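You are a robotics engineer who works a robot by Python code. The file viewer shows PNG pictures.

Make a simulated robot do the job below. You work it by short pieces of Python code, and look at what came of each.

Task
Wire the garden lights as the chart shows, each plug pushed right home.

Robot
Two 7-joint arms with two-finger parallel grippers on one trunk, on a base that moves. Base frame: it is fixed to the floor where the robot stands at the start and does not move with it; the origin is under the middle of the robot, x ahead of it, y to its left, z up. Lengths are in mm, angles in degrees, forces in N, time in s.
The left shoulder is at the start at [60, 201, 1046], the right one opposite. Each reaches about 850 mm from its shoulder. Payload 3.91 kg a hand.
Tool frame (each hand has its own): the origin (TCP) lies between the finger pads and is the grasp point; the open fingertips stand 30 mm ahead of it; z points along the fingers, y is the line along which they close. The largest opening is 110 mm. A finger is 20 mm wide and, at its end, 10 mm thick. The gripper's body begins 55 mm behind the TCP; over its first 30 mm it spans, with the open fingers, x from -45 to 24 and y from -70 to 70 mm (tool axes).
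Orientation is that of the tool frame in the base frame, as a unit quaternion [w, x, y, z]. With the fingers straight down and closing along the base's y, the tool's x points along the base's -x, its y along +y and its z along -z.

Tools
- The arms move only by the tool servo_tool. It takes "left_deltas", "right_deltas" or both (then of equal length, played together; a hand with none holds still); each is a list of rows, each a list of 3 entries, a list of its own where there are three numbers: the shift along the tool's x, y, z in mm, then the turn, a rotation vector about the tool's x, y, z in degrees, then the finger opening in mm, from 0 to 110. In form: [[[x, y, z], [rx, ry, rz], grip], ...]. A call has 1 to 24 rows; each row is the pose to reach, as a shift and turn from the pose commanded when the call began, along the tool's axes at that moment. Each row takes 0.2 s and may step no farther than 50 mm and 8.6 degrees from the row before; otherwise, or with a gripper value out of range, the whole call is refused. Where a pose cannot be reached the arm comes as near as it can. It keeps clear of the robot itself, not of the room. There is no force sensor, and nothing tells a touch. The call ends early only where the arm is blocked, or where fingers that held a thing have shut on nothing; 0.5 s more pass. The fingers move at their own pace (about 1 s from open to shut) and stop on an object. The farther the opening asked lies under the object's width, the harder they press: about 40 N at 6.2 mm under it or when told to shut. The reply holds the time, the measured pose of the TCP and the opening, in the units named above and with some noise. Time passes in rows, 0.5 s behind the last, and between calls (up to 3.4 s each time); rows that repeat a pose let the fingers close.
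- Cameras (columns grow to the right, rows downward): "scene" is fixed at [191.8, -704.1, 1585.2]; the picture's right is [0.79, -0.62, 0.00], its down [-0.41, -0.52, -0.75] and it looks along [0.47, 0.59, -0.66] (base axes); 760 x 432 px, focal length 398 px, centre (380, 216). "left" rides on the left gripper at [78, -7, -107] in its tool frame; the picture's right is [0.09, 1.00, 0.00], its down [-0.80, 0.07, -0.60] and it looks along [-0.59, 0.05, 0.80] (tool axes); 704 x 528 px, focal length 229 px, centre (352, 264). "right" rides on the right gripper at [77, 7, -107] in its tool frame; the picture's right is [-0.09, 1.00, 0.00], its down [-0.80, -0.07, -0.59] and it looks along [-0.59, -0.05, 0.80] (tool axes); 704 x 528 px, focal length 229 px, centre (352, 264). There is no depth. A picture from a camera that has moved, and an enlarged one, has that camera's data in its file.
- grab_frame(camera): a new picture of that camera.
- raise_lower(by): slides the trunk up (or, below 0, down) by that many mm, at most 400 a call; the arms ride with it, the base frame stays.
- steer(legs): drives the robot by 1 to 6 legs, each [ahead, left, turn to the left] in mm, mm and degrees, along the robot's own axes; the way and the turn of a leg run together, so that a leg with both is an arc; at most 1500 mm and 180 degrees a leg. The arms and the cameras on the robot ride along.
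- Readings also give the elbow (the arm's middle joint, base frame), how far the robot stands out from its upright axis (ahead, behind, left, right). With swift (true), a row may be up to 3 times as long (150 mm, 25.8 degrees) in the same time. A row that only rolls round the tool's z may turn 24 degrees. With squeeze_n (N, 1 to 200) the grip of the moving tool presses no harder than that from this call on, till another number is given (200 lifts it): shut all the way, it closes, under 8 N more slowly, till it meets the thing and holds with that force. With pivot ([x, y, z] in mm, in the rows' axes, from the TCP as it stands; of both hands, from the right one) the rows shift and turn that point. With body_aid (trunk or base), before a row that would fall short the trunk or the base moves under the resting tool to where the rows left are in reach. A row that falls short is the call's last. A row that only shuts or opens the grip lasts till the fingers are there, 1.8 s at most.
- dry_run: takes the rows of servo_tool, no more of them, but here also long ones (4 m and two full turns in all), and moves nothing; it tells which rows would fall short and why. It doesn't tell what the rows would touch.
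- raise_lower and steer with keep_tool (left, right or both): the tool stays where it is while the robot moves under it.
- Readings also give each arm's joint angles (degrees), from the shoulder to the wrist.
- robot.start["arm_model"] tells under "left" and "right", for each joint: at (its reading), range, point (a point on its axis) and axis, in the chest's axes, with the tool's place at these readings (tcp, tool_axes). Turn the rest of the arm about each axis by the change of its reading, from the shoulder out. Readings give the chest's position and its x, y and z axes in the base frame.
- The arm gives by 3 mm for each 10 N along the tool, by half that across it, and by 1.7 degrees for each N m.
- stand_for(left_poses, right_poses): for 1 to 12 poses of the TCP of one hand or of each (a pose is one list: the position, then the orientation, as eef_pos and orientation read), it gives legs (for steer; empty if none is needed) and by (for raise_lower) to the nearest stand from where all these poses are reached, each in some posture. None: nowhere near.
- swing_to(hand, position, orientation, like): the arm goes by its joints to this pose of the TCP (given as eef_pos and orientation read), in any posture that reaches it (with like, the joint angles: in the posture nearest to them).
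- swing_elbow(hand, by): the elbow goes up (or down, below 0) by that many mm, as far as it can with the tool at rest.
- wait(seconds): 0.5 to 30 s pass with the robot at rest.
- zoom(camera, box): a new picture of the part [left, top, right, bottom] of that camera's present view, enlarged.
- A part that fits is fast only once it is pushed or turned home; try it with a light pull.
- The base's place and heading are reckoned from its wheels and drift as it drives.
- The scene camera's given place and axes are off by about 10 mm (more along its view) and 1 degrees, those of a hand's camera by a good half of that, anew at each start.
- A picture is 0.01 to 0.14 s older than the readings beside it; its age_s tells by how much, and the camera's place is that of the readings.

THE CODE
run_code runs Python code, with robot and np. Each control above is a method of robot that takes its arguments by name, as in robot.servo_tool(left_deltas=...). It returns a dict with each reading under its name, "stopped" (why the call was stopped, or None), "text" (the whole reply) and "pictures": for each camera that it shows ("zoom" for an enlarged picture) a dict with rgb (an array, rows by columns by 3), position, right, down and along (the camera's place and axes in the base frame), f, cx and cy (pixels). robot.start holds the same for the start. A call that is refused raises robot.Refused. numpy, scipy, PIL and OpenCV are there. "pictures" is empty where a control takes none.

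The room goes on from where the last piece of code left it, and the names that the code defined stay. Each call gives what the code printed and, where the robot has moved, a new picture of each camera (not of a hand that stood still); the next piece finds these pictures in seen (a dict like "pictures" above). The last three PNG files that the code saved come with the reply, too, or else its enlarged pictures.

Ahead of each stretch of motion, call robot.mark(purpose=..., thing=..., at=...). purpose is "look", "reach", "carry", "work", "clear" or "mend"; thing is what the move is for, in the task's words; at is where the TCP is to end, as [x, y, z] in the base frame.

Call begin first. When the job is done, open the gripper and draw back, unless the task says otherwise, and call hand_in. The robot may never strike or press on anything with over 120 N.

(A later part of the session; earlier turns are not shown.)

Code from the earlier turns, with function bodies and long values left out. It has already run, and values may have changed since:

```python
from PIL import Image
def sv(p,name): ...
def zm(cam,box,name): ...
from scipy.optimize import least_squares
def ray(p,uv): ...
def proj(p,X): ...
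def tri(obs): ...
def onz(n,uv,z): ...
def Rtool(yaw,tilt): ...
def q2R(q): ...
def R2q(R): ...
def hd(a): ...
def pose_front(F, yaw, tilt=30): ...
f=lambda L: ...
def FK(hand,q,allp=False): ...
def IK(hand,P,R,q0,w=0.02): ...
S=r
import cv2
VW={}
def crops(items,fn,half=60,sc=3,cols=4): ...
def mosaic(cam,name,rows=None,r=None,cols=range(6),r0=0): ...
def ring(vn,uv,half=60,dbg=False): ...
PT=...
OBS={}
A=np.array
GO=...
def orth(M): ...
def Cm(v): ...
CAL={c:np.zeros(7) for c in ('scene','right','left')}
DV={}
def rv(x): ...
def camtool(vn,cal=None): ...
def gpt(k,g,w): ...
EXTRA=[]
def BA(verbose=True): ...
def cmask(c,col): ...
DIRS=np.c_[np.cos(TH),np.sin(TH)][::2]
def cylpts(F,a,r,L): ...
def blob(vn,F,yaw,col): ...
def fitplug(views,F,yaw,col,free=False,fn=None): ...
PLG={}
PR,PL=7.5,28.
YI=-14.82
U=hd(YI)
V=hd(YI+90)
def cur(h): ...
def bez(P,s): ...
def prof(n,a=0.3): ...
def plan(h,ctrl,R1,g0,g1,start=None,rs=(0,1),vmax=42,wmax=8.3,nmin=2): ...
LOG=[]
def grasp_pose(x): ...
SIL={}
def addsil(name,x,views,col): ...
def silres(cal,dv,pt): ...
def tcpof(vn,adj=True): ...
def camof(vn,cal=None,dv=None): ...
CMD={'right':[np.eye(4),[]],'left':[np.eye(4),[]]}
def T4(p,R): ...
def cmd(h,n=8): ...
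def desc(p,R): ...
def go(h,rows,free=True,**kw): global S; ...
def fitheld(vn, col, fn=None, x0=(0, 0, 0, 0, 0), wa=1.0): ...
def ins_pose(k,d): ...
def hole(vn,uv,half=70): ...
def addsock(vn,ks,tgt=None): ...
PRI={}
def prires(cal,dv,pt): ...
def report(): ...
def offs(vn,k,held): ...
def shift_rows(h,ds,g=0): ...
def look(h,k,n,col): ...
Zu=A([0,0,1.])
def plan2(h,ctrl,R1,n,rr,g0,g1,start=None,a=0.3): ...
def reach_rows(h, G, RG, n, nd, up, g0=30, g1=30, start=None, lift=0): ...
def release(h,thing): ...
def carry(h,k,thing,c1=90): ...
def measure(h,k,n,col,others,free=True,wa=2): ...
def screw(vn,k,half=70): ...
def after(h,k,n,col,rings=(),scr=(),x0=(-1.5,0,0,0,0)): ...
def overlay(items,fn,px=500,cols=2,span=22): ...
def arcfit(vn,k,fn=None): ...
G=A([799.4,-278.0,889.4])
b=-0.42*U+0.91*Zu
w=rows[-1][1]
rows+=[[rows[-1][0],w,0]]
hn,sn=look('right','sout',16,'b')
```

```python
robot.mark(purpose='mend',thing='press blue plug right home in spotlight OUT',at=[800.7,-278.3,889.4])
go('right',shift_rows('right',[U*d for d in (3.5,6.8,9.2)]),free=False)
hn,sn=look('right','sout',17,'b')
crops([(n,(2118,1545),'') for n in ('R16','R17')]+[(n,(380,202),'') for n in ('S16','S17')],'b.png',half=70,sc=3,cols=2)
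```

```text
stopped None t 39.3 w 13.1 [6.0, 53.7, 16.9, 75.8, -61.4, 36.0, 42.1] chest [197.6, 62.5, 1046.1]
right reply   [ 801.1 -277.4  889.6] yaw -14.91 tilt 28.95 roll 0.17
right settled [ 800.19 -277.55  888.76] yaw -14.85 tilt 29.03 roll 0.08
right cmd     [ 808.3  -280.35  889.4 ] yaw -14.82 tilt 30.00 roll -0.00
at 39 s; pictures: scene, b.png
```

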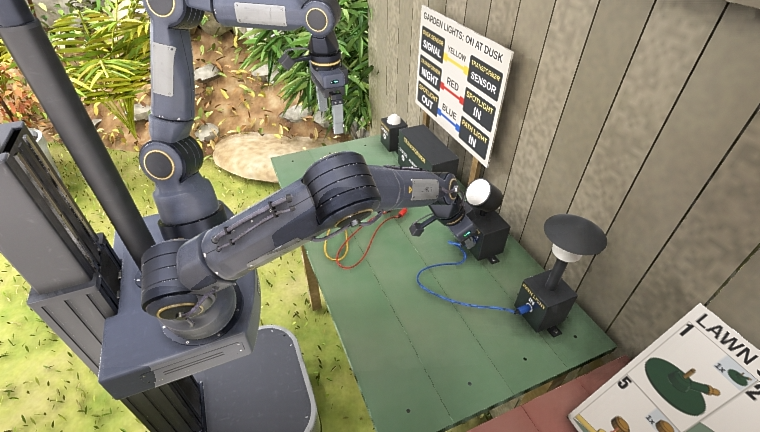

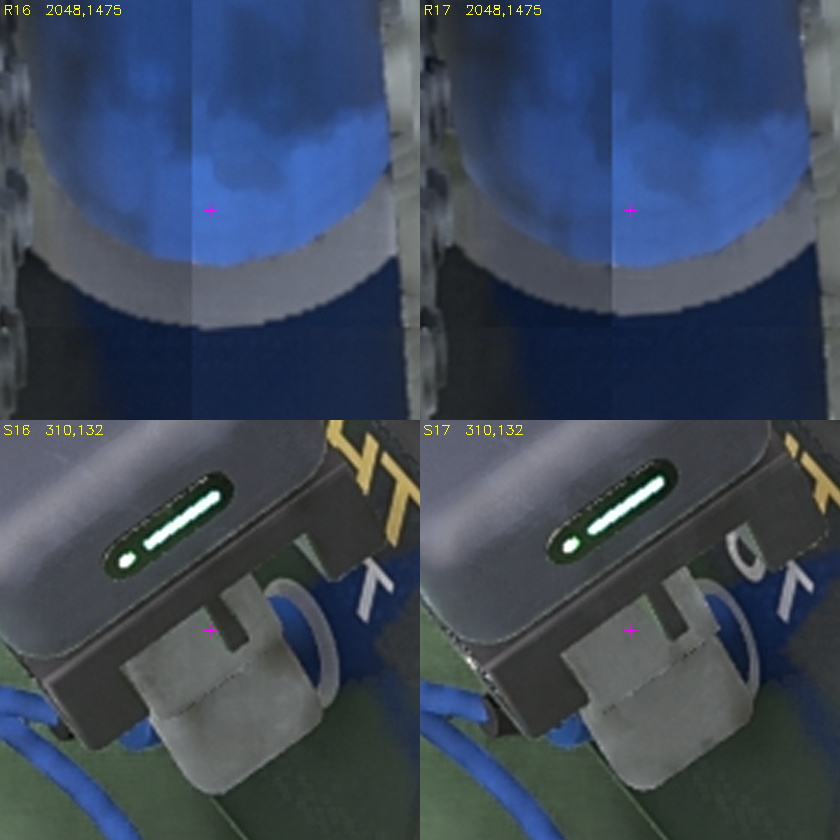

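```python
def band(vn,k=None):
    im=VW[vn]['rgb'].astype(float);x=2122 if vn[0]=='R' else 2090
    c=im[1500:1640,x-6:x+6].mean(1);return c
robot.mark(purpose='work',thing='light pull on blue plug in spotlight OUT',at=[800.7,-278.3,889.4])
go('right',shift_rows('right',[-U*d for d in (4,7.5,9.4)]),free=False)
hn,sn=look('right','sout',18,'b')
crops([(n,(2118,1545),'') for n in ('R17','R18')]+[(n,(380,202),'') for n in ('S17','S18')],'b.png',half=70,sc=3,cols=2)
mosaic('scene','S18b',cols=range(2,4),r0=2,rows=4)
for k in ('r1','r2','y1','y2'): PLG[k]=fitplug(['S18b','L1'],PLG[k][:3],PLG[k][3],k[0])
```

```text
stopped None t 40.1 w 13.1 [5.6, 52.9, 15.9, 77.4, -62.5, 34.4, 44.0] chest [199.0, 61.2, 1045.0]
right reply   [ 800.7 -277.3  889.2] yaw -14.94 tilt 29.79 roll 0.17
right settled [ 800.08 -277.11  889.86] yaw -14.91 tilt 29.89 roll 0.15
right cmd     [ 799.21 -277.95  889.4 ] yaw -14.82 tilt 30.00 roll -0.00
r [785.91 -18.78 826.67  20.62   7.24  28.  ] rms 12.24
r [798.99 -55.69 826.95  19.37   7.5   28.  ] rms 0.51
Traceback (most recent call last):
  File "code34", line 10, in <module>
    for k in ('r1','r2','y1','y2'): PLG[k]=fitplug(['S18b','L1'],PLG[k][:3],PLG[k][3],k[0])
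                                           ~~~~~~~^^^^^^^^^^^^^^^^^^^^^^^^^^^^^^^^^^^^^^^^^
  File "code13", line 25, in fitplug
    Hs={vn:blob(vn,F,yaw,col) for vn in views};cs={vn:camof(vn) for vn in views}
           ~~~~^^^^^^^^^^^^^^
  File "code13", line 19, in blob
    i=1+np.argmax([((lb==j)&(pm>0)).sum() for j in range(1,n)])
        ~~~~~~~~~^^^^^^^^^^^^^^^^^^^^^^^^^^^^^^^^^^^^^^^^^^^^^^
ValueError: attempt to get argmax of an empty sequence
at 40 s; pictures: scene, b.png
```

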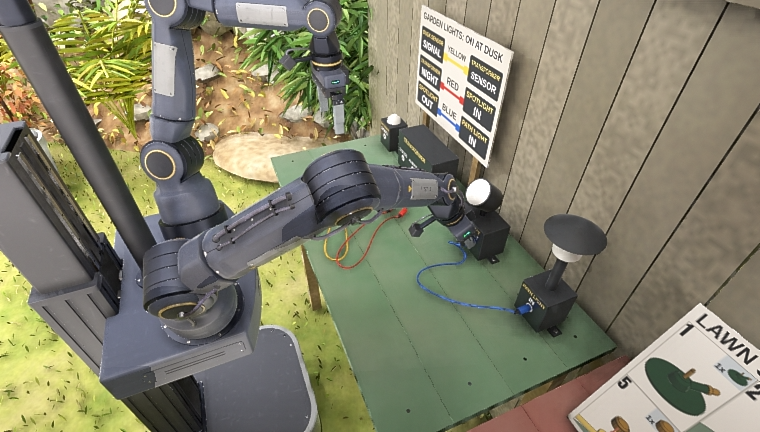

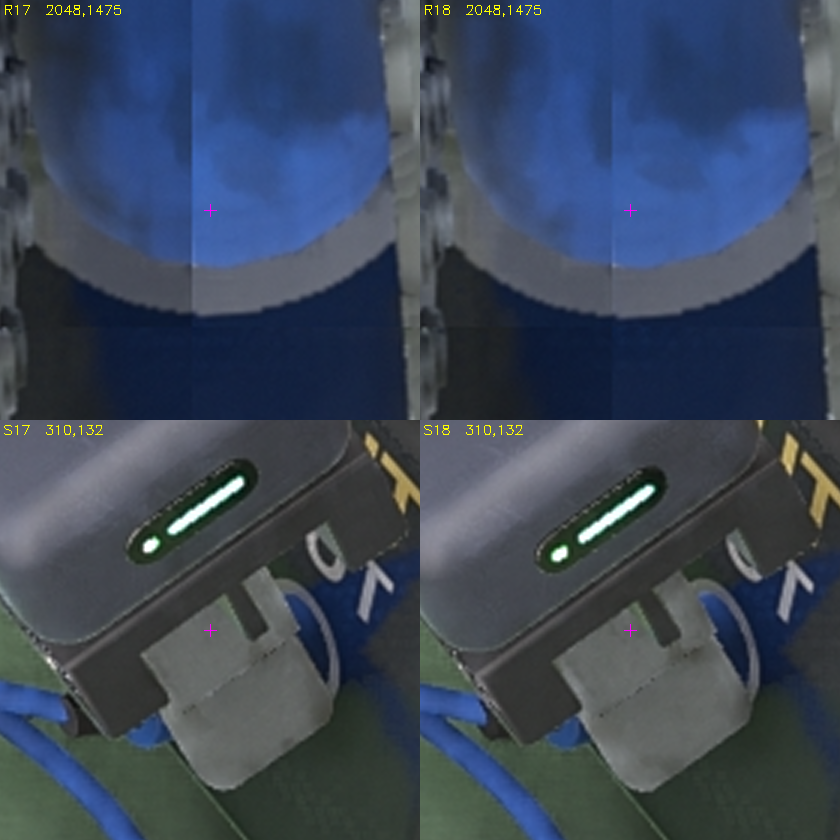

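```python
PLG['r1']=PT['Pr1'].copy()
def grasp_pose(x): return x[:3]-29.0*hd(x[3])+[0,0,24.7],Rtool(x[3],30)
release('right','blue plug in spotlight OUT')
hn,sn=look('right','sout',19,'b');overlay([('S19','sout',PT['sout'],U),('S18b','path',PT['path'],U)][:1],'c.png',cols=1)
G,RG=grasp_pose(PLG['r2']);pre=G+22*Zu
rows=plan2('right',[pre+40*Zu-20*V,pre],RG,11,(0,10),30,30)
d=robot.dry_run(right_deltas=rows)['text'];print(d);assert d.startswith('every')
robot.mark(purpose='reach',thing='red lead, first plug',at=G.round(1).tolist())
go('right',rows);mosaic('right','R20',r0=1);PRI['R20']=cmd('right')
addsock('R20',['night','always','sensor','signal','sin'])
addsil('Pr2',PLG['r2'],['S1','L1','R20'],'r');addsil('Pr1',PT['Pr1'],['R20'],'r')
BA(False);report();print(PT['Pr2'],PT['Pr1'],desc(*tcpof('R20')));fitplug(['R20','L1'],PT['Pr2'][:3],PT['Pr2'][3],'r',False,'a.png')
```

```text
stopped None t 42.0 w 30.1 [5.1, 46.2, 17.3, 81.9, -60.0, 37.0, 43.2] chest [198.8, 61.2, 1045.0]
right reply   [ 780.8 -271.9  931.5] yaw -14.83 tilt 29.79 roll 0.14
right settled [ 780.62 -272.29  931.18] yaw -14.87 tilt 29.90 roll 0.20
right cmd     [ 781.05 -273.02  930.59] yaw -14.85 tilt 29.97 roll 0.04
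max step 37.6 mm 4.24 deg last [[0.0, -76.0, 38.0], [-1.0, -49.0, 31.0], [-1.0, -28.0, 22.0], [-1.0, -13.0, 14.0], [-1.0, -4.0, 7.0], [-0.0, -1.0, 2.0], [0.0, 0.0, 0.0]]
every row is in reach
stopped None t 44.6 w 30.1 [-4.6, 57.9, 24.0, 86.7, -68.2, 30.0, 33.6] chest [199.0, 61.5, 1044.6]
right reply   [772.7 -62.5 873.8] yaw 19.57 tilt 29.93 roll -0.35
right settled [771.3  -62.58 872.05] yaw 19.55 tilt 29.96 roll -0.23
right cmd     [771.87 -64.35 873.3 ] yaw 19.38 tilt 29.99 roll -0.06
night [2146.38 1843.95] (array([2146.3 , 1841.67]), array([2148.62, 1840.39]), array([ 86.48, 107.37]), array([30.56, 37.1 ]))
always [2435.13 1870.19] None
sensor [2663.23 1890.93] None
signal [3019.34 1923.23] None
sin [ 536.73 1699.  ] (array([ 544.41, 1691.05]), array([ 546.79, 1689.11]), array([161.85, 257.01]), array([57.23, 90.97]))
scene [ 6.33  1.03 11.34 -0.34 -0.23 -0.56  0.07]
right [-0.58 -2.56  5.44  0.09  0.22  0.05  0.06]
left [  0.45  -1.47 -10.96   0.16  -0.46   0.04   0.1 ]
pre [-0. -0. -0. -0. -0. -0.]
g [ 23.6   45.97  25.24 -65.16   9.66   0.94  29.49]
tz [820.32]
{'path': array([ 770.81, -495.82,  865.05]), 'sout': array([ 826.64, -284.97,  864.97]), 'sin': array([ 842.89, -222.86,  864.9 ]), 'night': array([895.52, -22.13, 864.9 ]), 'always': array([913.26,  45.55, 864.9 ]), 'sensor': array([931.17, 113.24, 864.91]), 'signal': array([969.31, 257.74, 864.88])}
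[]
[796.24 -57.27 827.57  13.38] [786.22 -19.62 827.66  19.98] [772.06 -63.35 872.82] yaw 19.48 tilt 29.92 roll -0.24
r [796.37 -58.01 828.23   0.84   8.24  45.51] rms 65.84
at 45 s; pictures: scene, right, b.png, c.png, a.png
```

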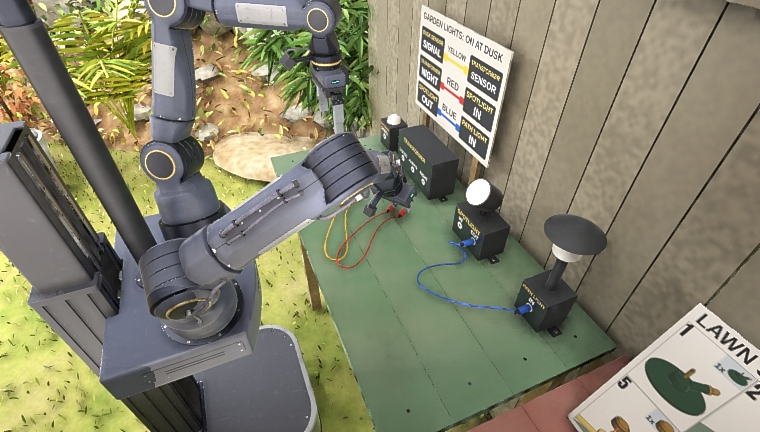

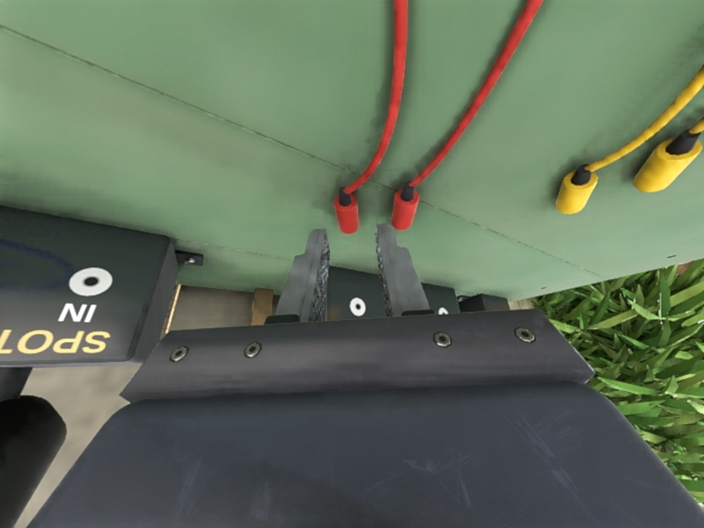

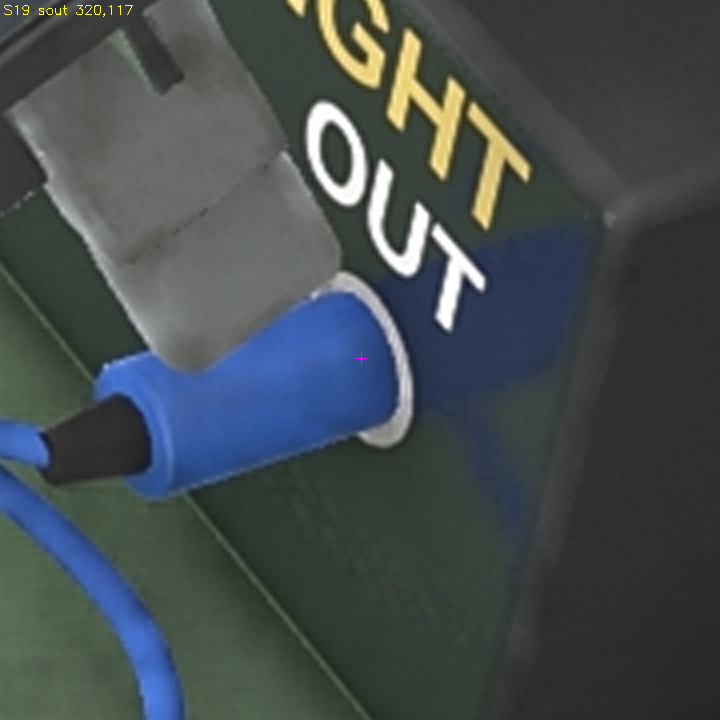

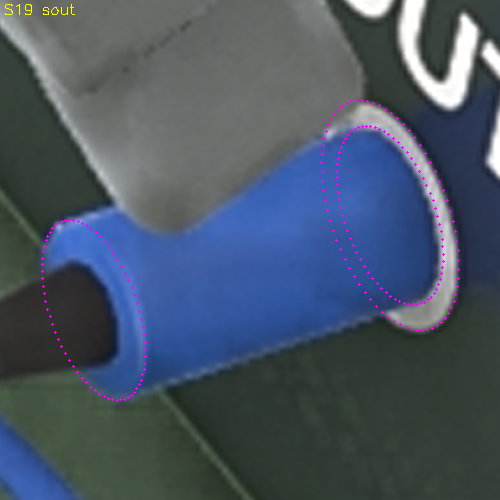

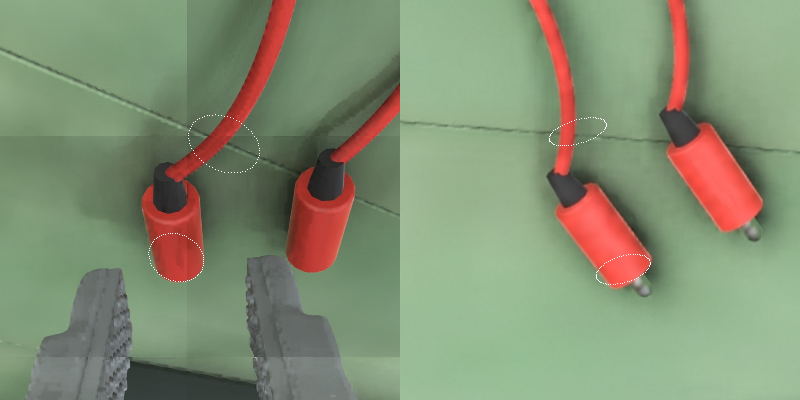

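```python
def support(vn,F,yaw,col,dil=14):
    cam=camof(vn);P=proj(cam,cylpts(F,hd(yaw),PR,PL));c0=P.mean(0);h=int(np.ptp(P,axis=0).max()*1.1)
    x0=max(0,int(c0[0])-h);y0=max(0,int(c0[1])-h);c=VW[vn]['rgb'][y0:int(c0[1])+h,x0:int(c0[0])+h]
    m=cv2.morphologyEx(cmask(c,col).astype(np.uint8),cv2.MORPH_OPEN,np.ones((3,3),np.uint8))
    pm=np.zeros(m.shape,np.uint8);cv2.fillConvexPoly(pm,cv2.convexHull((P-[x0,y0]).astype(np.int32)),1)
    dist=cv2.distanceTransform(1-pm,cv2.DIST_L2,5);m[dist>dil]=0
    n,lb,st,ce=cv2.connectedComponentsWithStats(m);i=1+np.argmax(st[1:,4]);ys,xs=np.nonzero(lb==i)
    Sx=(np.c_[xs,ys]+[x0+.5,y0+.5])@DIRS.T;j=Sx.argmax(0);out=Sx.max(0)+.4;out[dist[ys[j],xs[j]]>dil-2]=np.nan
    tl=proj(cam,cylpts(F-PL*hd(yaw),hd(yaw),4,10));tm=np.zeros(m.shape,np.uint8);cv2.fillConvexPoly(tm,cv2.convexHull((tl-[x0,y0]).astype(np.int32)),1)
    q=(P[(P@DIRS.T).argmax(0)]-[x0,y0]).astype(int);out[tm[q[:,1].clip(0,m.shape[0]-1),q[:,0].clip(0,m.shape[1]-1)]>0]=np.nan
    return out
def addsil(name,x,views,col,dil=14):
    PT[name]=A(x[:4],float)
    for vn in views: SIL[vn,name]=support(vn,PT[name][:3],x[3],col,dil)
def silr(vn,k,cal=None,dv=None,pt=None):
    x=(pt or PT)[k];return (proj(camof(vn,cal,dv),cylpts(x[:3],hd(x[3]),PR,PL))@DIRS.T).max(0)-SIL[vn,k]
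def silres(cal,dv,pt):
    r=[np.nan_to_num(silr(vn,k,cal,dv,pt))[::2]/3 for vn,k in SIL]
    r.append([(pt[k][2]-cal['tz'][0]-7.4)/0.3 for k in pt if k[0]=='P']);return np.concatenate(r)
EXTRA[:]=[silres,prires]
for it in range(2):
    addsil('Pr2',PLG['r2'] if it==0 else PT['Pr2'],['S1','L1','R20'],'r');addsil('Pr1',PT['Pr1'],['R20'],'r');BA(False)
report();print(PT['Pr2'],PT['Pr1'],desc(*tcpof('R20')))
print({k:(round(float(np.sqrt(np.nanmean(silr(*k)**2))),1),int(np.isnan(SIL[k]).sum())) for k in SIL})
def ovp(items,fn,px=450):
    T=[]
    for vn,k in items:
        x=PT[k];P=proj(camof(vn),cylpts(x[:3],hd(x[3]),PR,PL));c0=(P.max(0)+P.min(0))/2;s=px/(np.ptp(P,axis=0).max()*1.5)
        im=cv2.warpAffine(VW[vn]['rgb'],A([[s,0,px/2-s*(c0[0]-.5)],[0,s,px/2-s*(c0[1]-.5)]]),(px,px),flags=cv2.INTER_CUBIC)
        for p in (P-c0)*s+px/2: cv2.circle(im,(int(round(p[0])),int(round(p[1]))),1,(0,0,255),-1)
        T.append(im)
    Image.fromarray(np.hstack(T)).save(fn)
ovp([('R20','Pr2'),('R20','Pr1')],'a.png')
```

```text
scene [ 5.33  2.57 10.92 -0.25 -0.17 -0.6   0.08]
right [-0.62 -2.83  5.33 -0.01  0.23  0.06  0.07]
left [  0.47  -1.75 -11.05   0.07  -0.46   0.04   0.08]
pre [-0. -0.  0. -0.  0. -0.]
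g [ 23.83  45.96  25.23 -65.18   9.68   0.98  29.54]
tz [819.71]
{'path': array([ 771.05, -495.89,  864.92]), 'sout': array([ 826.76, -285.03,  865.06]), 'sin': array([ 842.89, -222.96,  865.06]), 'night': array([896.25, -21.42, 864.89]), 'always': array([914.23,  46.12, 864.9 ]), 'sensor': array([932.17, 113.87, 864.89]), 'signal': array([970.33, 258.52, 864.92])}
[]
[799.26 -55.92 827.12  19.17] [786.3  -19.01 827.12  19.8 ] [771.42 -63.06 872.93] yaw 19.51 tilt 29.93 roll -0.31
{('S1', 'Pb1'): (0.5, 0), ('R1', 'Pb1'): (0.6, 0), ('L1', 'Pb1'): (2.8, 0), ('R2', 'Pb1'): (3.8, 0), ('S1', 'Pb2'): (0.6, 0), ('R1', 'Pb2'): (0.6, 0), ('L1', 'Pb2'): (2.4, 0), ('R2', 'Pb2'): (3.0, 0), ('S1', 'Pr1'): (0.6, 0), ('R1', 'Pr1'): (0.7, 0), ('L1', 'Pr1'): (0.8, 0), ('S1', 'Py1'): (0.9, 0), ('R1', 'Py1'): (0.8, 0), ('L1', 'Py1'): (0.6, 0), ('S1', 'Pr2'): (0.4, 5), ('L1', 'Pr2'): (0.7, 2), ('R20', 'Pr2'): (0.7, 11), ('R20', 'Pr1'): (0.9, 5)}
at 45 s; pictures: a.png
```

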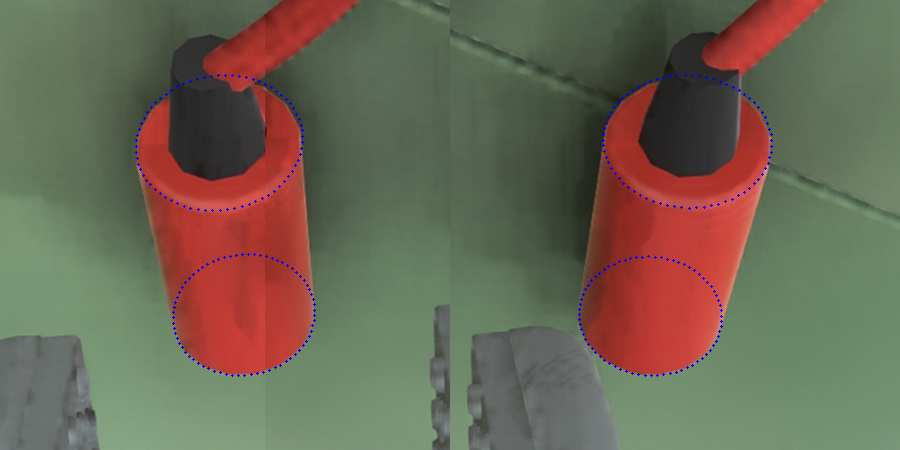

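```python
def ins_pose(k,d): return PT[k]-(29+d)*U+[0,0,24.7],Rtool(YI,30)
def grasp(h,vn,pk):
    G,RG=grasp_pose(PT[pk]);rows=plan(h,[G],RG,30,30,start=tcpof(vn),vmax=12);rows+=[[rows[-1][0],rows[-1][1],0]]
    go(h,rows);assert 11<S[h+'_gripper_width']<16 and not S['stopped']
def measure(h,k,n,col,others,wa=3,scr=(),arcs=()):
    hn,sn=look(h,k,n,col);x,held=fitheld(hn,col,'a.png',x0=(1,0,0.3,0,0),wa=wa);PRI[hn]=cmd(h)
    addsock(hn,others,k)
    for s_ in scr: OBS[hn,s_]=screw(hn,s_,110)
    BA(False)
    for a_ in arcs: OBS[hn,a_]=arcfit(hn,a_)
    if arcs: BA(False)
    arcfit(hn,k);F,a=offs(hn,k,held)
    crops([(sn,proj(camof(sn),F+8.5*a),'tip'),(sn,proj(camof(sn),PT[k]+U*((F+8.5*a-PT[k])@U)),'axis')],'b.png',half=50,sc=5,cols=2)
    return F,a
grasp('right','R20','Pr2')
carry('right','sin','red plug to spotlight IN',c1=70)
F,a=measure('right','sin',21,'r',['night'])
```

```text
stopped None t 46.3 w 13.6 [-4.9, 59.6, 21.4, 86.9, -70.5, 26.7, 36.5] chest [199.0, 61.5, 1044.6]
right reply   [772.6 -66.5 852.6] yaw 19.10 tilt 30.23 roll 0.09
right settled [771.17 -67.21 852.86] yaw 19.07 tilt 30.26 roll 0.05
right cmd     [772.05 -66.45 852.16] yaw 19.05 tilt 30.08 roll 0.19
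11
every row is in reach
stopped None t 48.9 w 13.6 [-3.5, 52.4, 11.8, 83.0, -67.2, 33.7, 57.3] chest [199.0, 61.4, 1045.3]
right reply   [ 791.7 -210.3  889.9] yaw -14.66 tilt 30.05 roll -0.11
right settled [ 790.49 -210.28  889.73] yaw -14.70 tilt 30.15 roll -0.09
right cmd     [ 790.86 -209.21  890.03] yaw -14.73 tilt 30.04 roll -0.02
held R21 [10.55 -0.59 -3.35  5.6  -0.22] n 419 rms 2.28
night [3757.49 1472.27] (array([3745.65, 1481.52]), array([3749.13, 1478.48]), array([115.29, 186.41]), array([40.2 , 65.15]))
sin [2140.9 1585.1] (array([2140.22, 1589.8 ]), (42.486698150634766, 47.42673873901367))
arc R21 sin [0.14 0.2 ] n 55
tcp [ 790.3  -209.98  889.58] yaw -14.68 tilt 30.04 roll -0.10
face [-16.18  -1.54  -3.86] tip [-6.72 -1.55 -2.93] axis [-0.07  5.63]
at 49 s; pictures: scene, right, a.png, b.png
```

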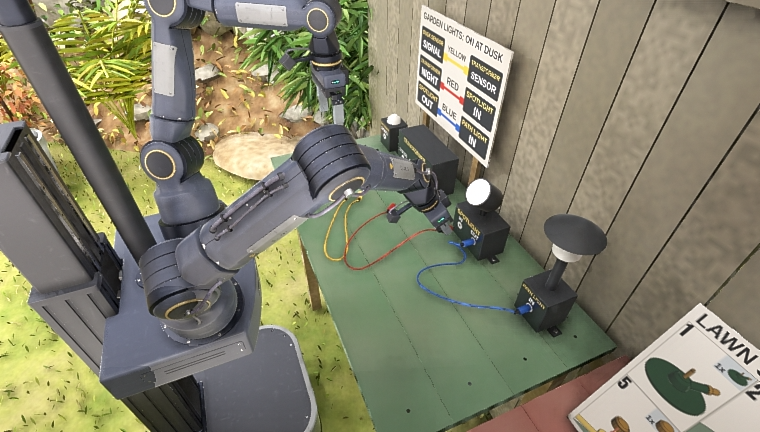

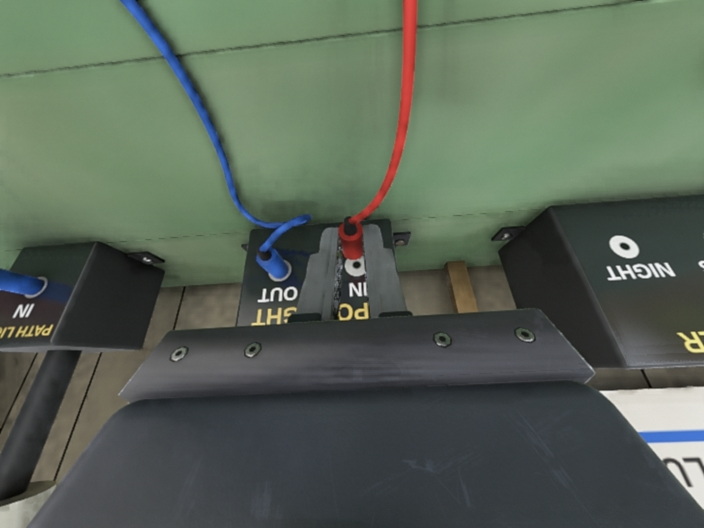

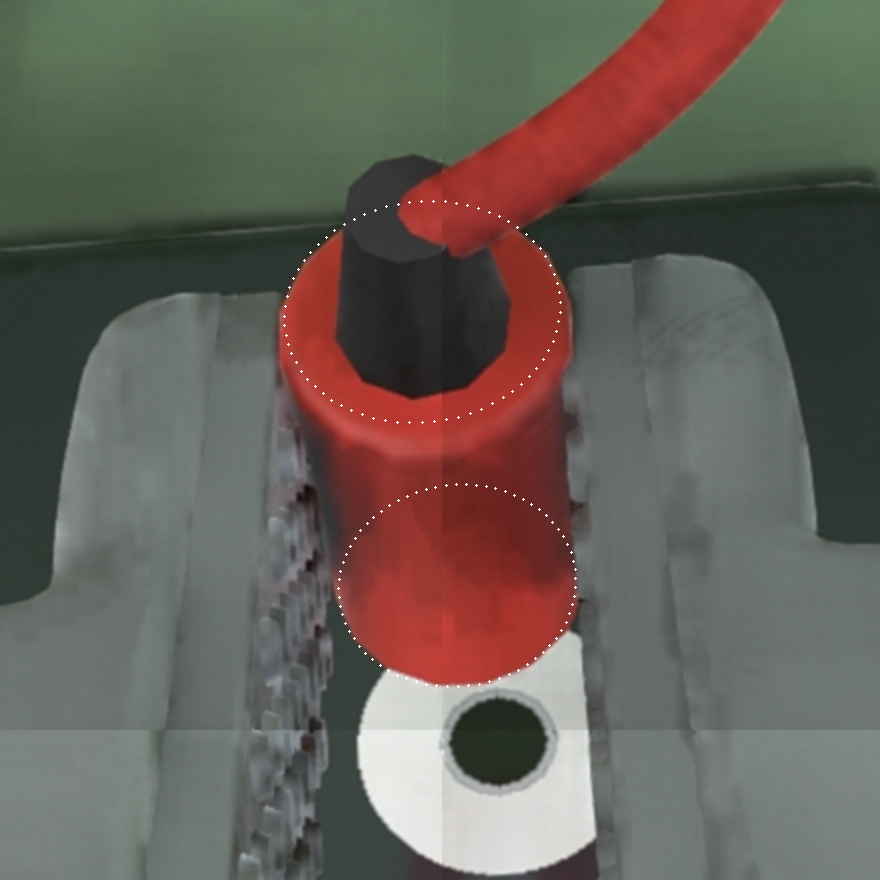

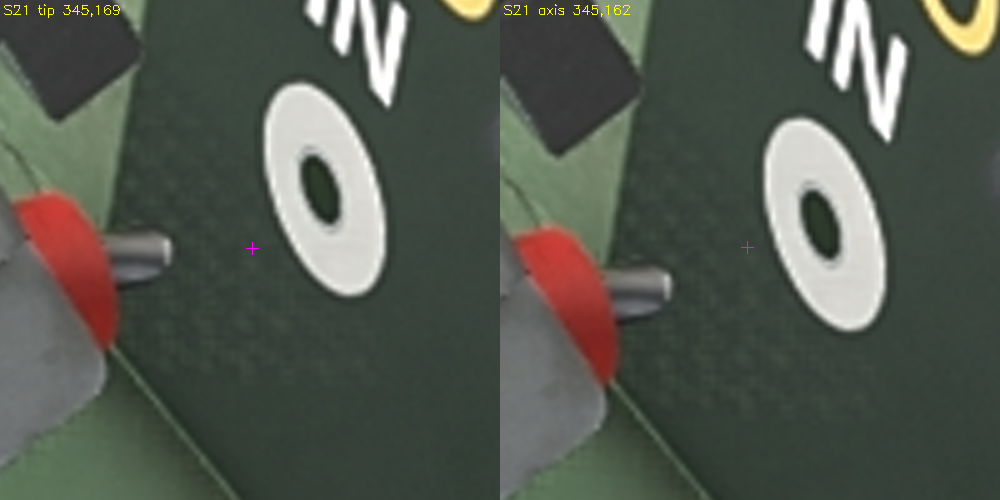

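```python
def fitheld(vn,col,fn=None,x0=(1.5,0,0.3,0,0),wa=8.0):
    ct=camtool(vn);B=Rtool(0,30).T;x0=A(x0,float)
    def mod(x): return B@(A([27.5,0,-25.])+x[:3]),B@(hd(x[4])*np.cos(np.radians(x[3]))+[0,0,np.sin(np.radians(x[3]))])
    def edgepts(x,dr=0):
        F,a=mod(x);e1=A([0,1.,0]);e2=np.cross(a,e1);t1=np.radians(np.linspace(-48,48,25));t2=np.radians(np.r_[np.linspace(92,128,10),-np.linspace(92,128,10)])
        c=lambda t,r:r*(np.outer(np.sin(t),e1)+np.outer(np.cos(t),e2))
        return proj(ct,np.r_[F+c(t1,PR+dr),F-PL*a+c(t2,PR+dr)])
    c0=edgepts(x0).mean(0);h=220;X0=int(c0[0])-h;Y0=int(c0[1])-h-20
    c=VW[vn]['rgb'][Y0:Y0+2*h,X0:X0+2*h].copy();m=cv2.GaussianBlur(cmask(c,col).astype(np.float32),(0,0),1);x=x0.copy()
    for it in range(4):
        P=edgepts(x);N=edgepts(x,1)-P;N/=np.linalg.norm(N,axis=1)[:,None];ts=np.arange(-22,22.1,.25)
        Q=(P[:,None]+ts[None,:,None]*N[:,None]-[X0+.5,Y0+.5]).astype(np.float32);pr=cv2.remap(m,Q[...,0],Q[...,1],cv2.INTER_LINEAR)
        g=pr[:,:-8]-pr[:,8:];ok=g.max(1)>.4;E=P+ts[g.argmax(1)+4][:,None]*N
        s=least_squares(lambda x:np.r_[((edgepts(x)-E)*N).sum(1)[ok],(x-x0)*A([wa/4,1,.1,.1,.5])],x,loss='huber',f_scale=2);x=s.x
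    print('held',vn,x,'n',ok.sum(),'rms %.2f'%np.sqrt(np.mean(s.fun**2)))
    if fn:
        c=cv2.resize(c,None,fx=1.5,fy=1.5)
        for p in (proj(ct,cylpts(*mod(x),PR,PL))-[X0,Y0])*1.5-.5: cv2.circle(c,(int(round(p[0])),int(round(p[1]))),1,(0,255,255) if col!='y' else (0,0,255),-1)
        Image.fromarray(c).save(fn)
    return x,mod(x)
for vn,x0 in (('R4',(-1,0,0,0,0)),('R13',(-3,0,0,0,0)),('R18',(0,0,0,0,0))): fitheld(vn,'b',x0=x0)
x,held=fitheld('R21','r','a.png');F,a=offs('R21','sin',held);print(proj(camof('S21'),F+8.3*a),'seen 377.6,219.4')
```

```text
held R4 [-0.97 -0.02  0.43 -1.04 -0.08] n 45 rms 0.44
held R13 [-2.88  0.19  0.91 -0.33  0.21] n 45 rms 0.72
held R18 [ 0.37  0.14  1.25 -0.78  0.09] n 45 rms 0.41
held R21 [ 1.94 -0.06  0.1  -1.45 -0.19] n 45 rms 0.48
tcp [ 790.3  -209.98  889.58] yaw -14.68 tilt 30.04 roll -0.10
face [-24.79  -1.02  -0.41] tip [-15.29  -1.03  -0.65] axis [-0.05 -1.41]
[378.31 219.26] seen 377.6,219.4
at 49 s; pictures: a.png
```

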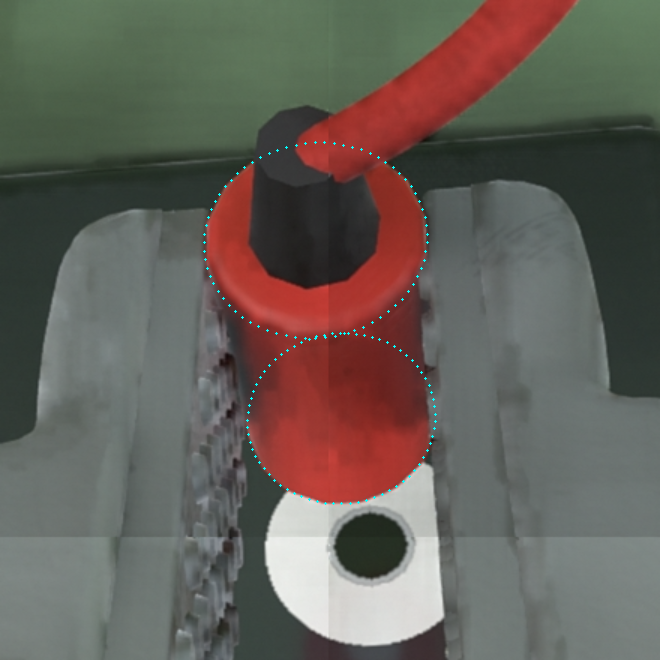

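```python
def insert(h,k,gap,dv,dz,thing):
    robot.mark(purpose='work',thing=thing,at=ins_pose(k,0)[0].round(1).tolist())
    c=dv*V+dz*Zu;ds=[U*(gap-13)*.5+c*.7]+[U*(gap+d)+c for d in (-13,-9,-5,-1,2.7,5.8,7.8)]
    go(h,shift_rows(h,ds),free=False)
def pull(h,k,thing):
    robot.mark(purpose='work',thing='light pull on '+thing,at=ins_pose(k,0)[0].round(1).tolist())
    go(h,shift_rows(h,[-U*d for d in (4,7.5,9.4)]),free=False)
def seatview(h,k,n,col,ref):
    hn,sn=look(h,k,n,col);uv=(2118,1555) if h=='right' else proj(camtool(hn),Rtool(0,30).T@A([29,0,-17.]))
    crops([(ref,(2118,1555) if ref[0]=='R' else uv,''),(hn,uv,''),(sn,proj(camof(sn),PT[k]-12*U),'')],'b.png',half=70,sc=3,cols=3)
    return hn,sn
insert('right','sin',25.2,1.0,0.5,'red plug into spotlight IN');seatview('right','sin',22,'r','R17')
```

```text
stopped None t 50.6 w 13.6 [-2.3, 56.6, 14.5, 74.3, -63.0, 37.8, 49.8] chest [197.4, 61.9, 1046.2]
right reply   [ 816.3 -216.2  890.5] yaw -14.55 tilt 29.23 roll -0.25
right settled [ 815.75 -215.63  889.28] yaw -14.63 tilt 29.25 roll -0.31
right cmd     [ 823.02 -216.68  890.53] yaw -14.73 tilt 30.04 roll -0.02
at 51 s; pictures: scene, right, b.png
```

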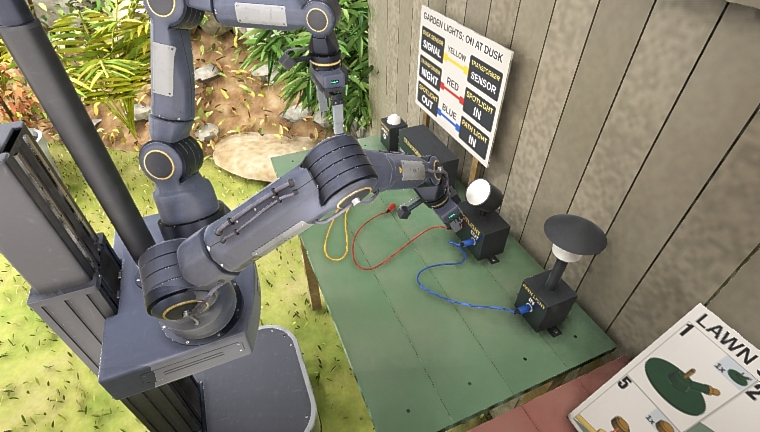

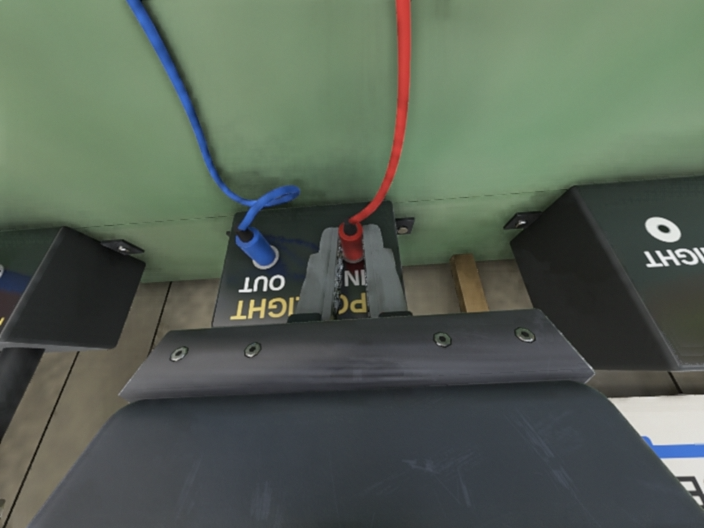

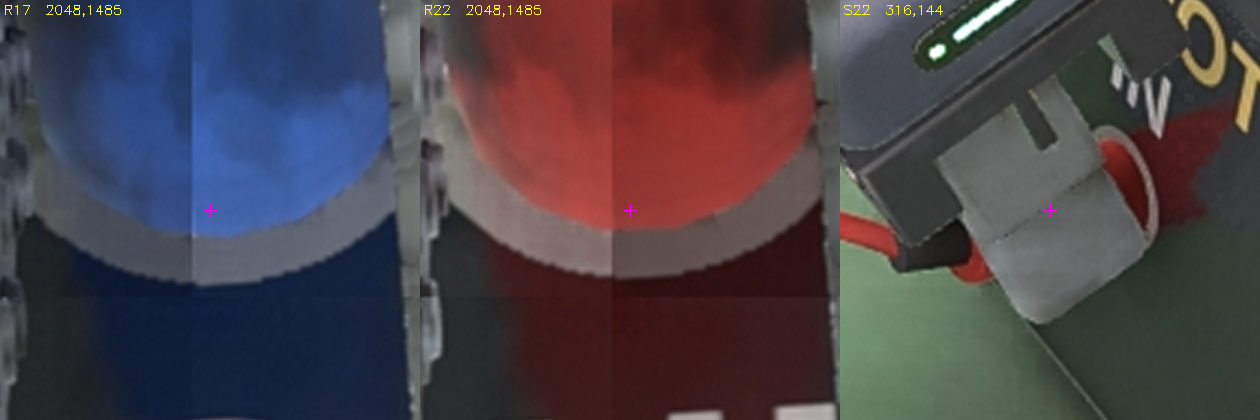

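```python
pull('right','sin','red plug in spotlight IN');seatview('right','sin',23,'r','R22')
```

```text
stopped None t 51.5 w 13.6 [-1.7, 55.8, 15.0, 76.0, -65.7, 36.7, 52.4] chest [200.6, 61.3, 1046.3]
right reply   [ 816.3 -216.   889.2] yaw -14.78 tilt 30.29 roll -0.05
right settled [ 814.04 -216.13  889.52] yaw -14.67 tilt 30.19 roll -0.08
right cmd     [ 813.93 -214.28  890.53] yaw -14.73 tilt 30.04 roll -0.02
at 51 s; pictures: scene, b.png
```

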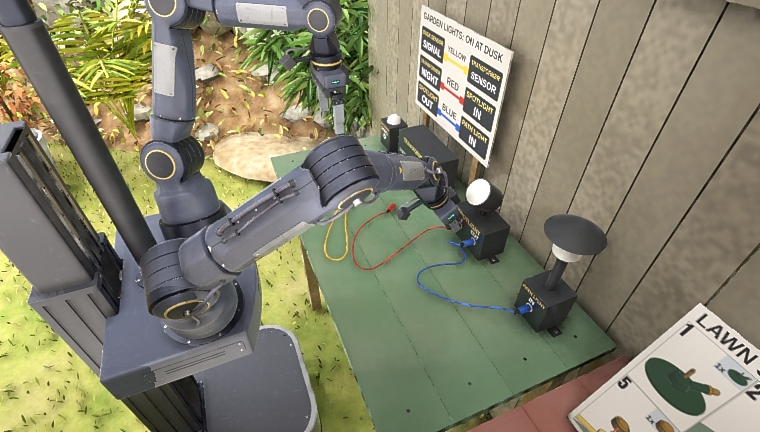

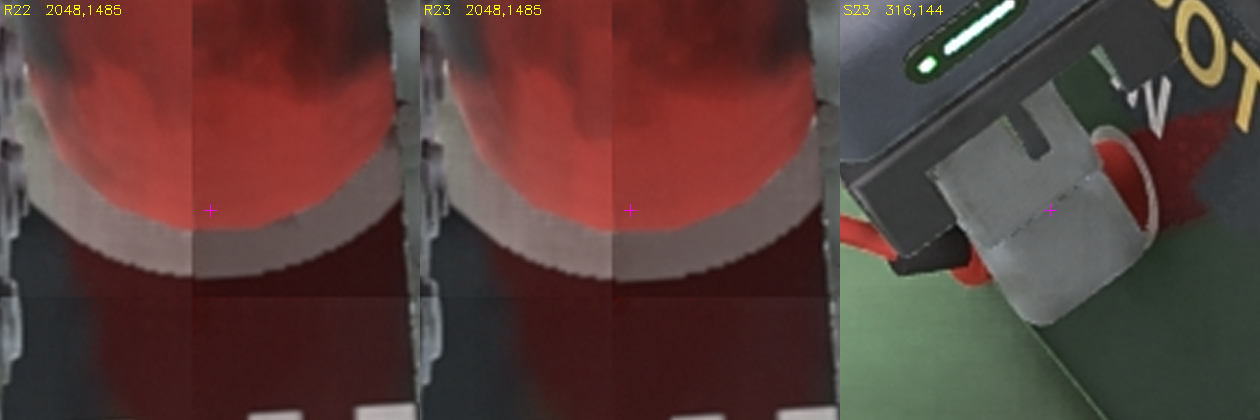

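```python
release('right','red plug in spotlight IN')
def szoom(name,X):
    uv=proj(camof('S1'),X)/6;p=robot.zoom(camera='scene',box=[uv[0]-30,uv[1]-36,uv[0]+30,uv[1]+36])['pictures']['zoom'];VW[name]=dict(p,cam='scene')
szoom('S24',PT['Pr1'][:3]);x=fitplug(['S24'],PT['Pr1'][:3],PT['Pr1'][3],'r');print(PT['Pr1']);PLG['r1']=x
assert np.linalg.norm(x[:3]-PT['Pr1'][:3])<10
CMD['left'][1]=[(np.eye(4),T4(l[2]['left_eef_pos'],q2R(l[2]['left_orientation']))) for l in LOG if abs(l[2]['chest position'][0]-199)<0.6]
print(desc(*cmd('left')))
G,RG=grasp_pose(x);pre=G+25*Zu
lrows=plan2('left',[pre+A([-40,20,130]),pre],RG,15,(0,14),110,30)
park=A([570,-470,980.]);p0,_=cmd('right')
rrows=plan2('right',[p0-90*U+50*Zu,park],Rtool(YI,30),15,(0,14),30,30)
d=robot.dry_run(left_deltas=lrows,right_deltas=rrows)['text'];print(d);assert d.startswith('every')
robot.mark(purpose='reach',thing='red lead, second plug',at=G.round(1).tolist())
go('left',lrows,right_deltas=rrows)
mosaic('left','L25',r0=1);PRI['L25']=cmd('left');addsock('L25',['night','sin']);szoom('S25',x[:3])
ct=camtool('L25');crops([('L25',proj(ct,gpt(k,CAL['g'],VW['L25']['w'])),k) for k in ('f0','f2')],'b.png',half=50,sc=3,cols=2)
BA(False);PT['Pr1b']=x[:4].copy()
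for it in range(2): addsil('Pr1b',PT['Pr1b'],['S24','L25'],'r');BA(False)
report();print(PT['Pr1b'],PT['Pr1'],desc(*tcpof('L25')),DV['L25']);ovp([('L25','Pr1b'),('S24','Pr1b')],'a.png')
```

```text
stopped None t 53.8 w 30.9 [-2.6, 49.4, 16.3, 80.7, -63.3, 39.4, 51.8] chest [198.9, 61.6, 1046.3]
right reply   [ 797.1 -210.1  932. ] yaw -14.78 tilt 30.29 roll -0.05
right settled [ 794.55 -211.8   931.51] yaw -14.74 tilt 30.33 roll 0.02
right cmd     [ 795.77 -209.68  931.58] yaw -14.71 tilt 30.16 roll -0.08
r [780.68 -17.59 825.3   27.78   5.85  27.98] rms 10.03
[786.4  -18.96 827.16  19.81]
[ 643.6    51.41 1145.85] yaw -14.82 tilt 0.13 roll 0.01
max step 29.7 mm 4.58 deg last [[-33.0, 20.0, 95.0], [-23.0, 14.0, 70.0], [-15.0, 8.0, 46.0], [-8.0, 4.0, 26.0], [-4.0, 2.0, 12.0], [-1.0, 1.0, 4.0], [0.0, 0.0, 0.0]]
max step 45.8 mm 0.02 deg last [[93.0, 164.0, -6.0], [70.0, 129.0, -3.0], [47.0, 90.0, -1.0], [27.0, 54.0, -0.0], [13.0, 26.0, 0.0], [4.0, 8.0, 0.0], [0.0, 0.0, 0.0]]
every row is in reach
stopped None t 57.9 w 29.9 [-38.9, 59.2, -19.9, 85.9, -44.4, 43.5, 101.9] chest [198.9, 61.0, 1046.3]
left reply   [754.3 -30.  875. ] yaw 27.53 tilt 30.05 roll -0.09
left settled [754.16 -32.05 873.84] yaw 27.66 tilt 30.05 roll -0.02
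left cmd     [755.   -31.01 874.97] yaw 27.73 tilt 30.01 roll -0.04
right reply   [ 570.  -471.7  979.6] yaw -15.13 tilt 29.77 roll 0.34
right settled [ 568.52 -469.91  977.03] yaw -14.98 tilt 29.74 roll 0.27
right cmd     [ 569.45 -470.61  979.26] yaw -14.90 tilt 29.97 roll 0.10
night [1779.2  1796.81] None
sin [-103.81 1310.76] None
scene [ 4.68  2.86 11.67 -0.2  -0.09 -0.56  0.07]
right [-0.59 -2.83  5.26 -0.11  0.2   0.08  0.12]
left [  0.41  -1.55 -11.11   0.14  -0.41   0.04   0.1 ]
pre [ 0. -0. -0.  0. -0. -0.]
g [ 24.    45.78  25.14 -65.45   9.64   0.9   29.22]
tz [820.16]
{'path': array([ 771.16, -496.  ,  865.35]), 'sout': array([ 827.21, -285.28,  865.49]), 'sin': array([ 843.45, -223.19,  865.49]), 'night': array([897.03, -21.72, 865.44]), 'always': array([915.18,  45.7 , 865.44]), 'sensor': array([933.22, 113.44, 865.44]), 'signal': array([971.52, 258.03, 865.54])}
[]
Traceback (most recent call last):
  File "code41", line 20, in <module>
    report();print(PT['Pr1b'],PT['Pr1'],desc(*tcpof('L25')),DV['L25']);ovp([('L25','Pr1b'),('S24','Pr1b')],'a.png')
                                                            ~~^^^^^^^
KeyError: 'L25'
at 58 s; pictures: scene, right, left, b.png
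```

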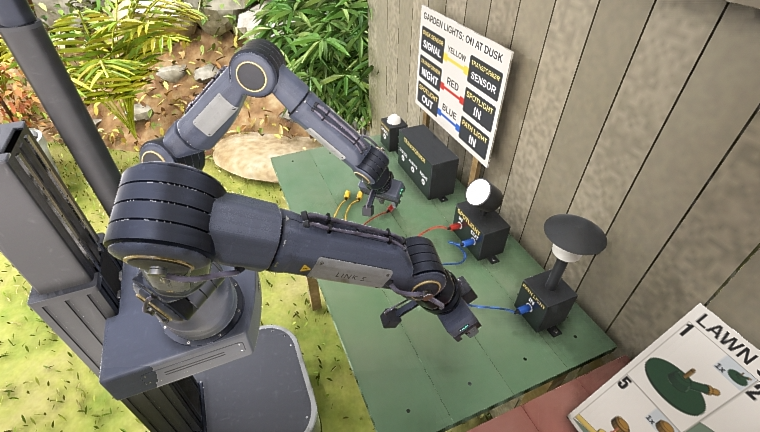

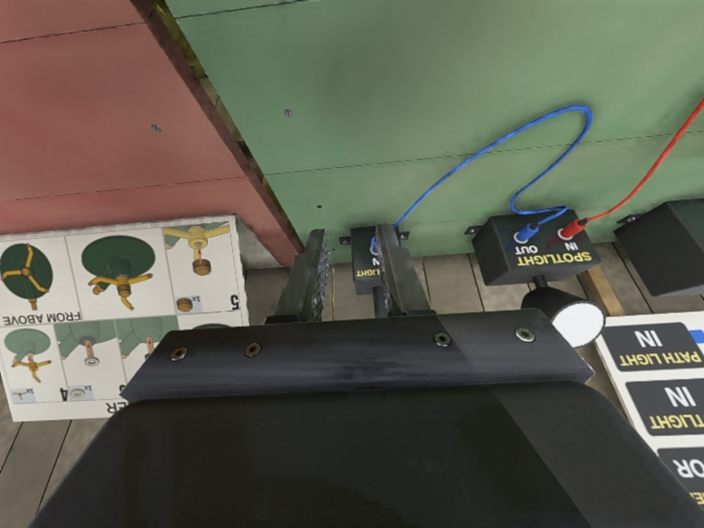

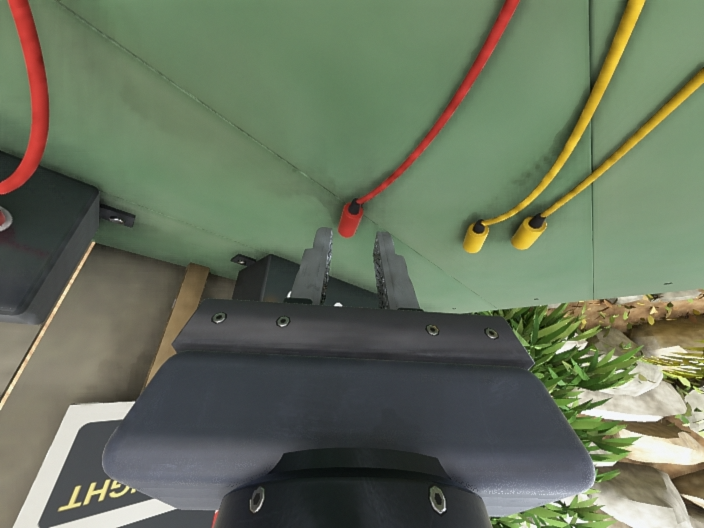

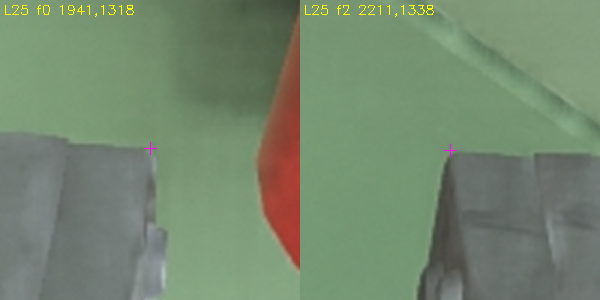

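```python
del PT['Pr1b']
for k in [k for k in SIL if k[1]=='Pr1b']: del SIL[k]
DV['L25']=np.zeros(6);GO['L25']={'f0':(1941+153/3,1318+149/3),'f2':(2211+147/3,1338+152/3)}
BA(False)
mosaic('scene','S25b',cols=range(2,4),r0=2,rows=4)
for k in ('y1','y2'): fitplug(['S25b'],PLG[k][:3]+[-2,0,2.5],46,'y');fitplug(['S1'],PLG[k][:3]+[-2,0,2.5],46,'y')
PT['Pr1b']=PT['Pr1'].copy();PT['Py2']=fitplug(['S1'],PLG['y2'][:3]+[-2,0,2.5],46,'y')[:4]
for dil in (30,14): addsil('Pr1b',PT['Pr1b'],['L25'],'r',dil);addsil('Py1',PT['Py1'],['L25'],'y',dil);addsil('Py2',PT['Py2'],['S1','L1','L25'],'y',dil);BA(False)
report();print(PT['Pr1b'],PT['Pr1'],desc(*tcpof('L25')),DV['L25']);ovp([('L25','Pr1b'),('L25','Pr1'),('S24','Pr1')],'a.png');ovp([('L25','Py1'),('L25','Py2'),('S25','Pr1')],'b.png')
```

```text
y [713.91 113.56 826.99  46.26   7.51  28.  ] rms 0.67
y [714.07 113.5  826.99  46.18   7.51  28.  ] rms 0.8
y [723.    70.71 832.26  25.69  12.78  28.02] rms 30.43
y [723.05  70.64 832.2   25.39  12.72  28.02] rms 30.45
y [723.05  70.64 832.2   25.39  12.72  28.02] rms 30.45
scene [ 4.75  2.75 11.   -0.22 -0.12 -0.59  0.09]
right [-0.56 -2.78  5.28 -0.04  0.21  0.07  0.1 ]
left [  0.32  -1.69 -11.16   0.06  -0.4    0.02   0.09]
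pre [ 0. -0. -0.  0. -0.  0.]
g [ 23.58  46.14  25.33 -65.12   9.67   0.92  29.31]
tz [819.69]
{'path': array([ 771.15, -495.93,  865.06]), 'sout': array([ 827.01, -285.1 ,  865.22]), 'sin': array([ 843.2 , -223.02,  865.23]), 'night': array([896.7 , -21.51, 865.1 ]), 'always': array([914.77,  45.98, 865.11]), 'sensor': array([932.76, 113.72, 865.1 ]), 'signal': array([970.95, 258.3 , 865.18])}
[]
[787.51 -19.32 827.04  19.93] [786.82 -19.03 827.15  19.78] [753.91 -31.21 874.54] yaw 27.78 tilt 30.01 roll -0.00 [-0.25  0.84  0.7  -0.    0.05  0.12]
at 58 s; pictures: a.png, b.png
```

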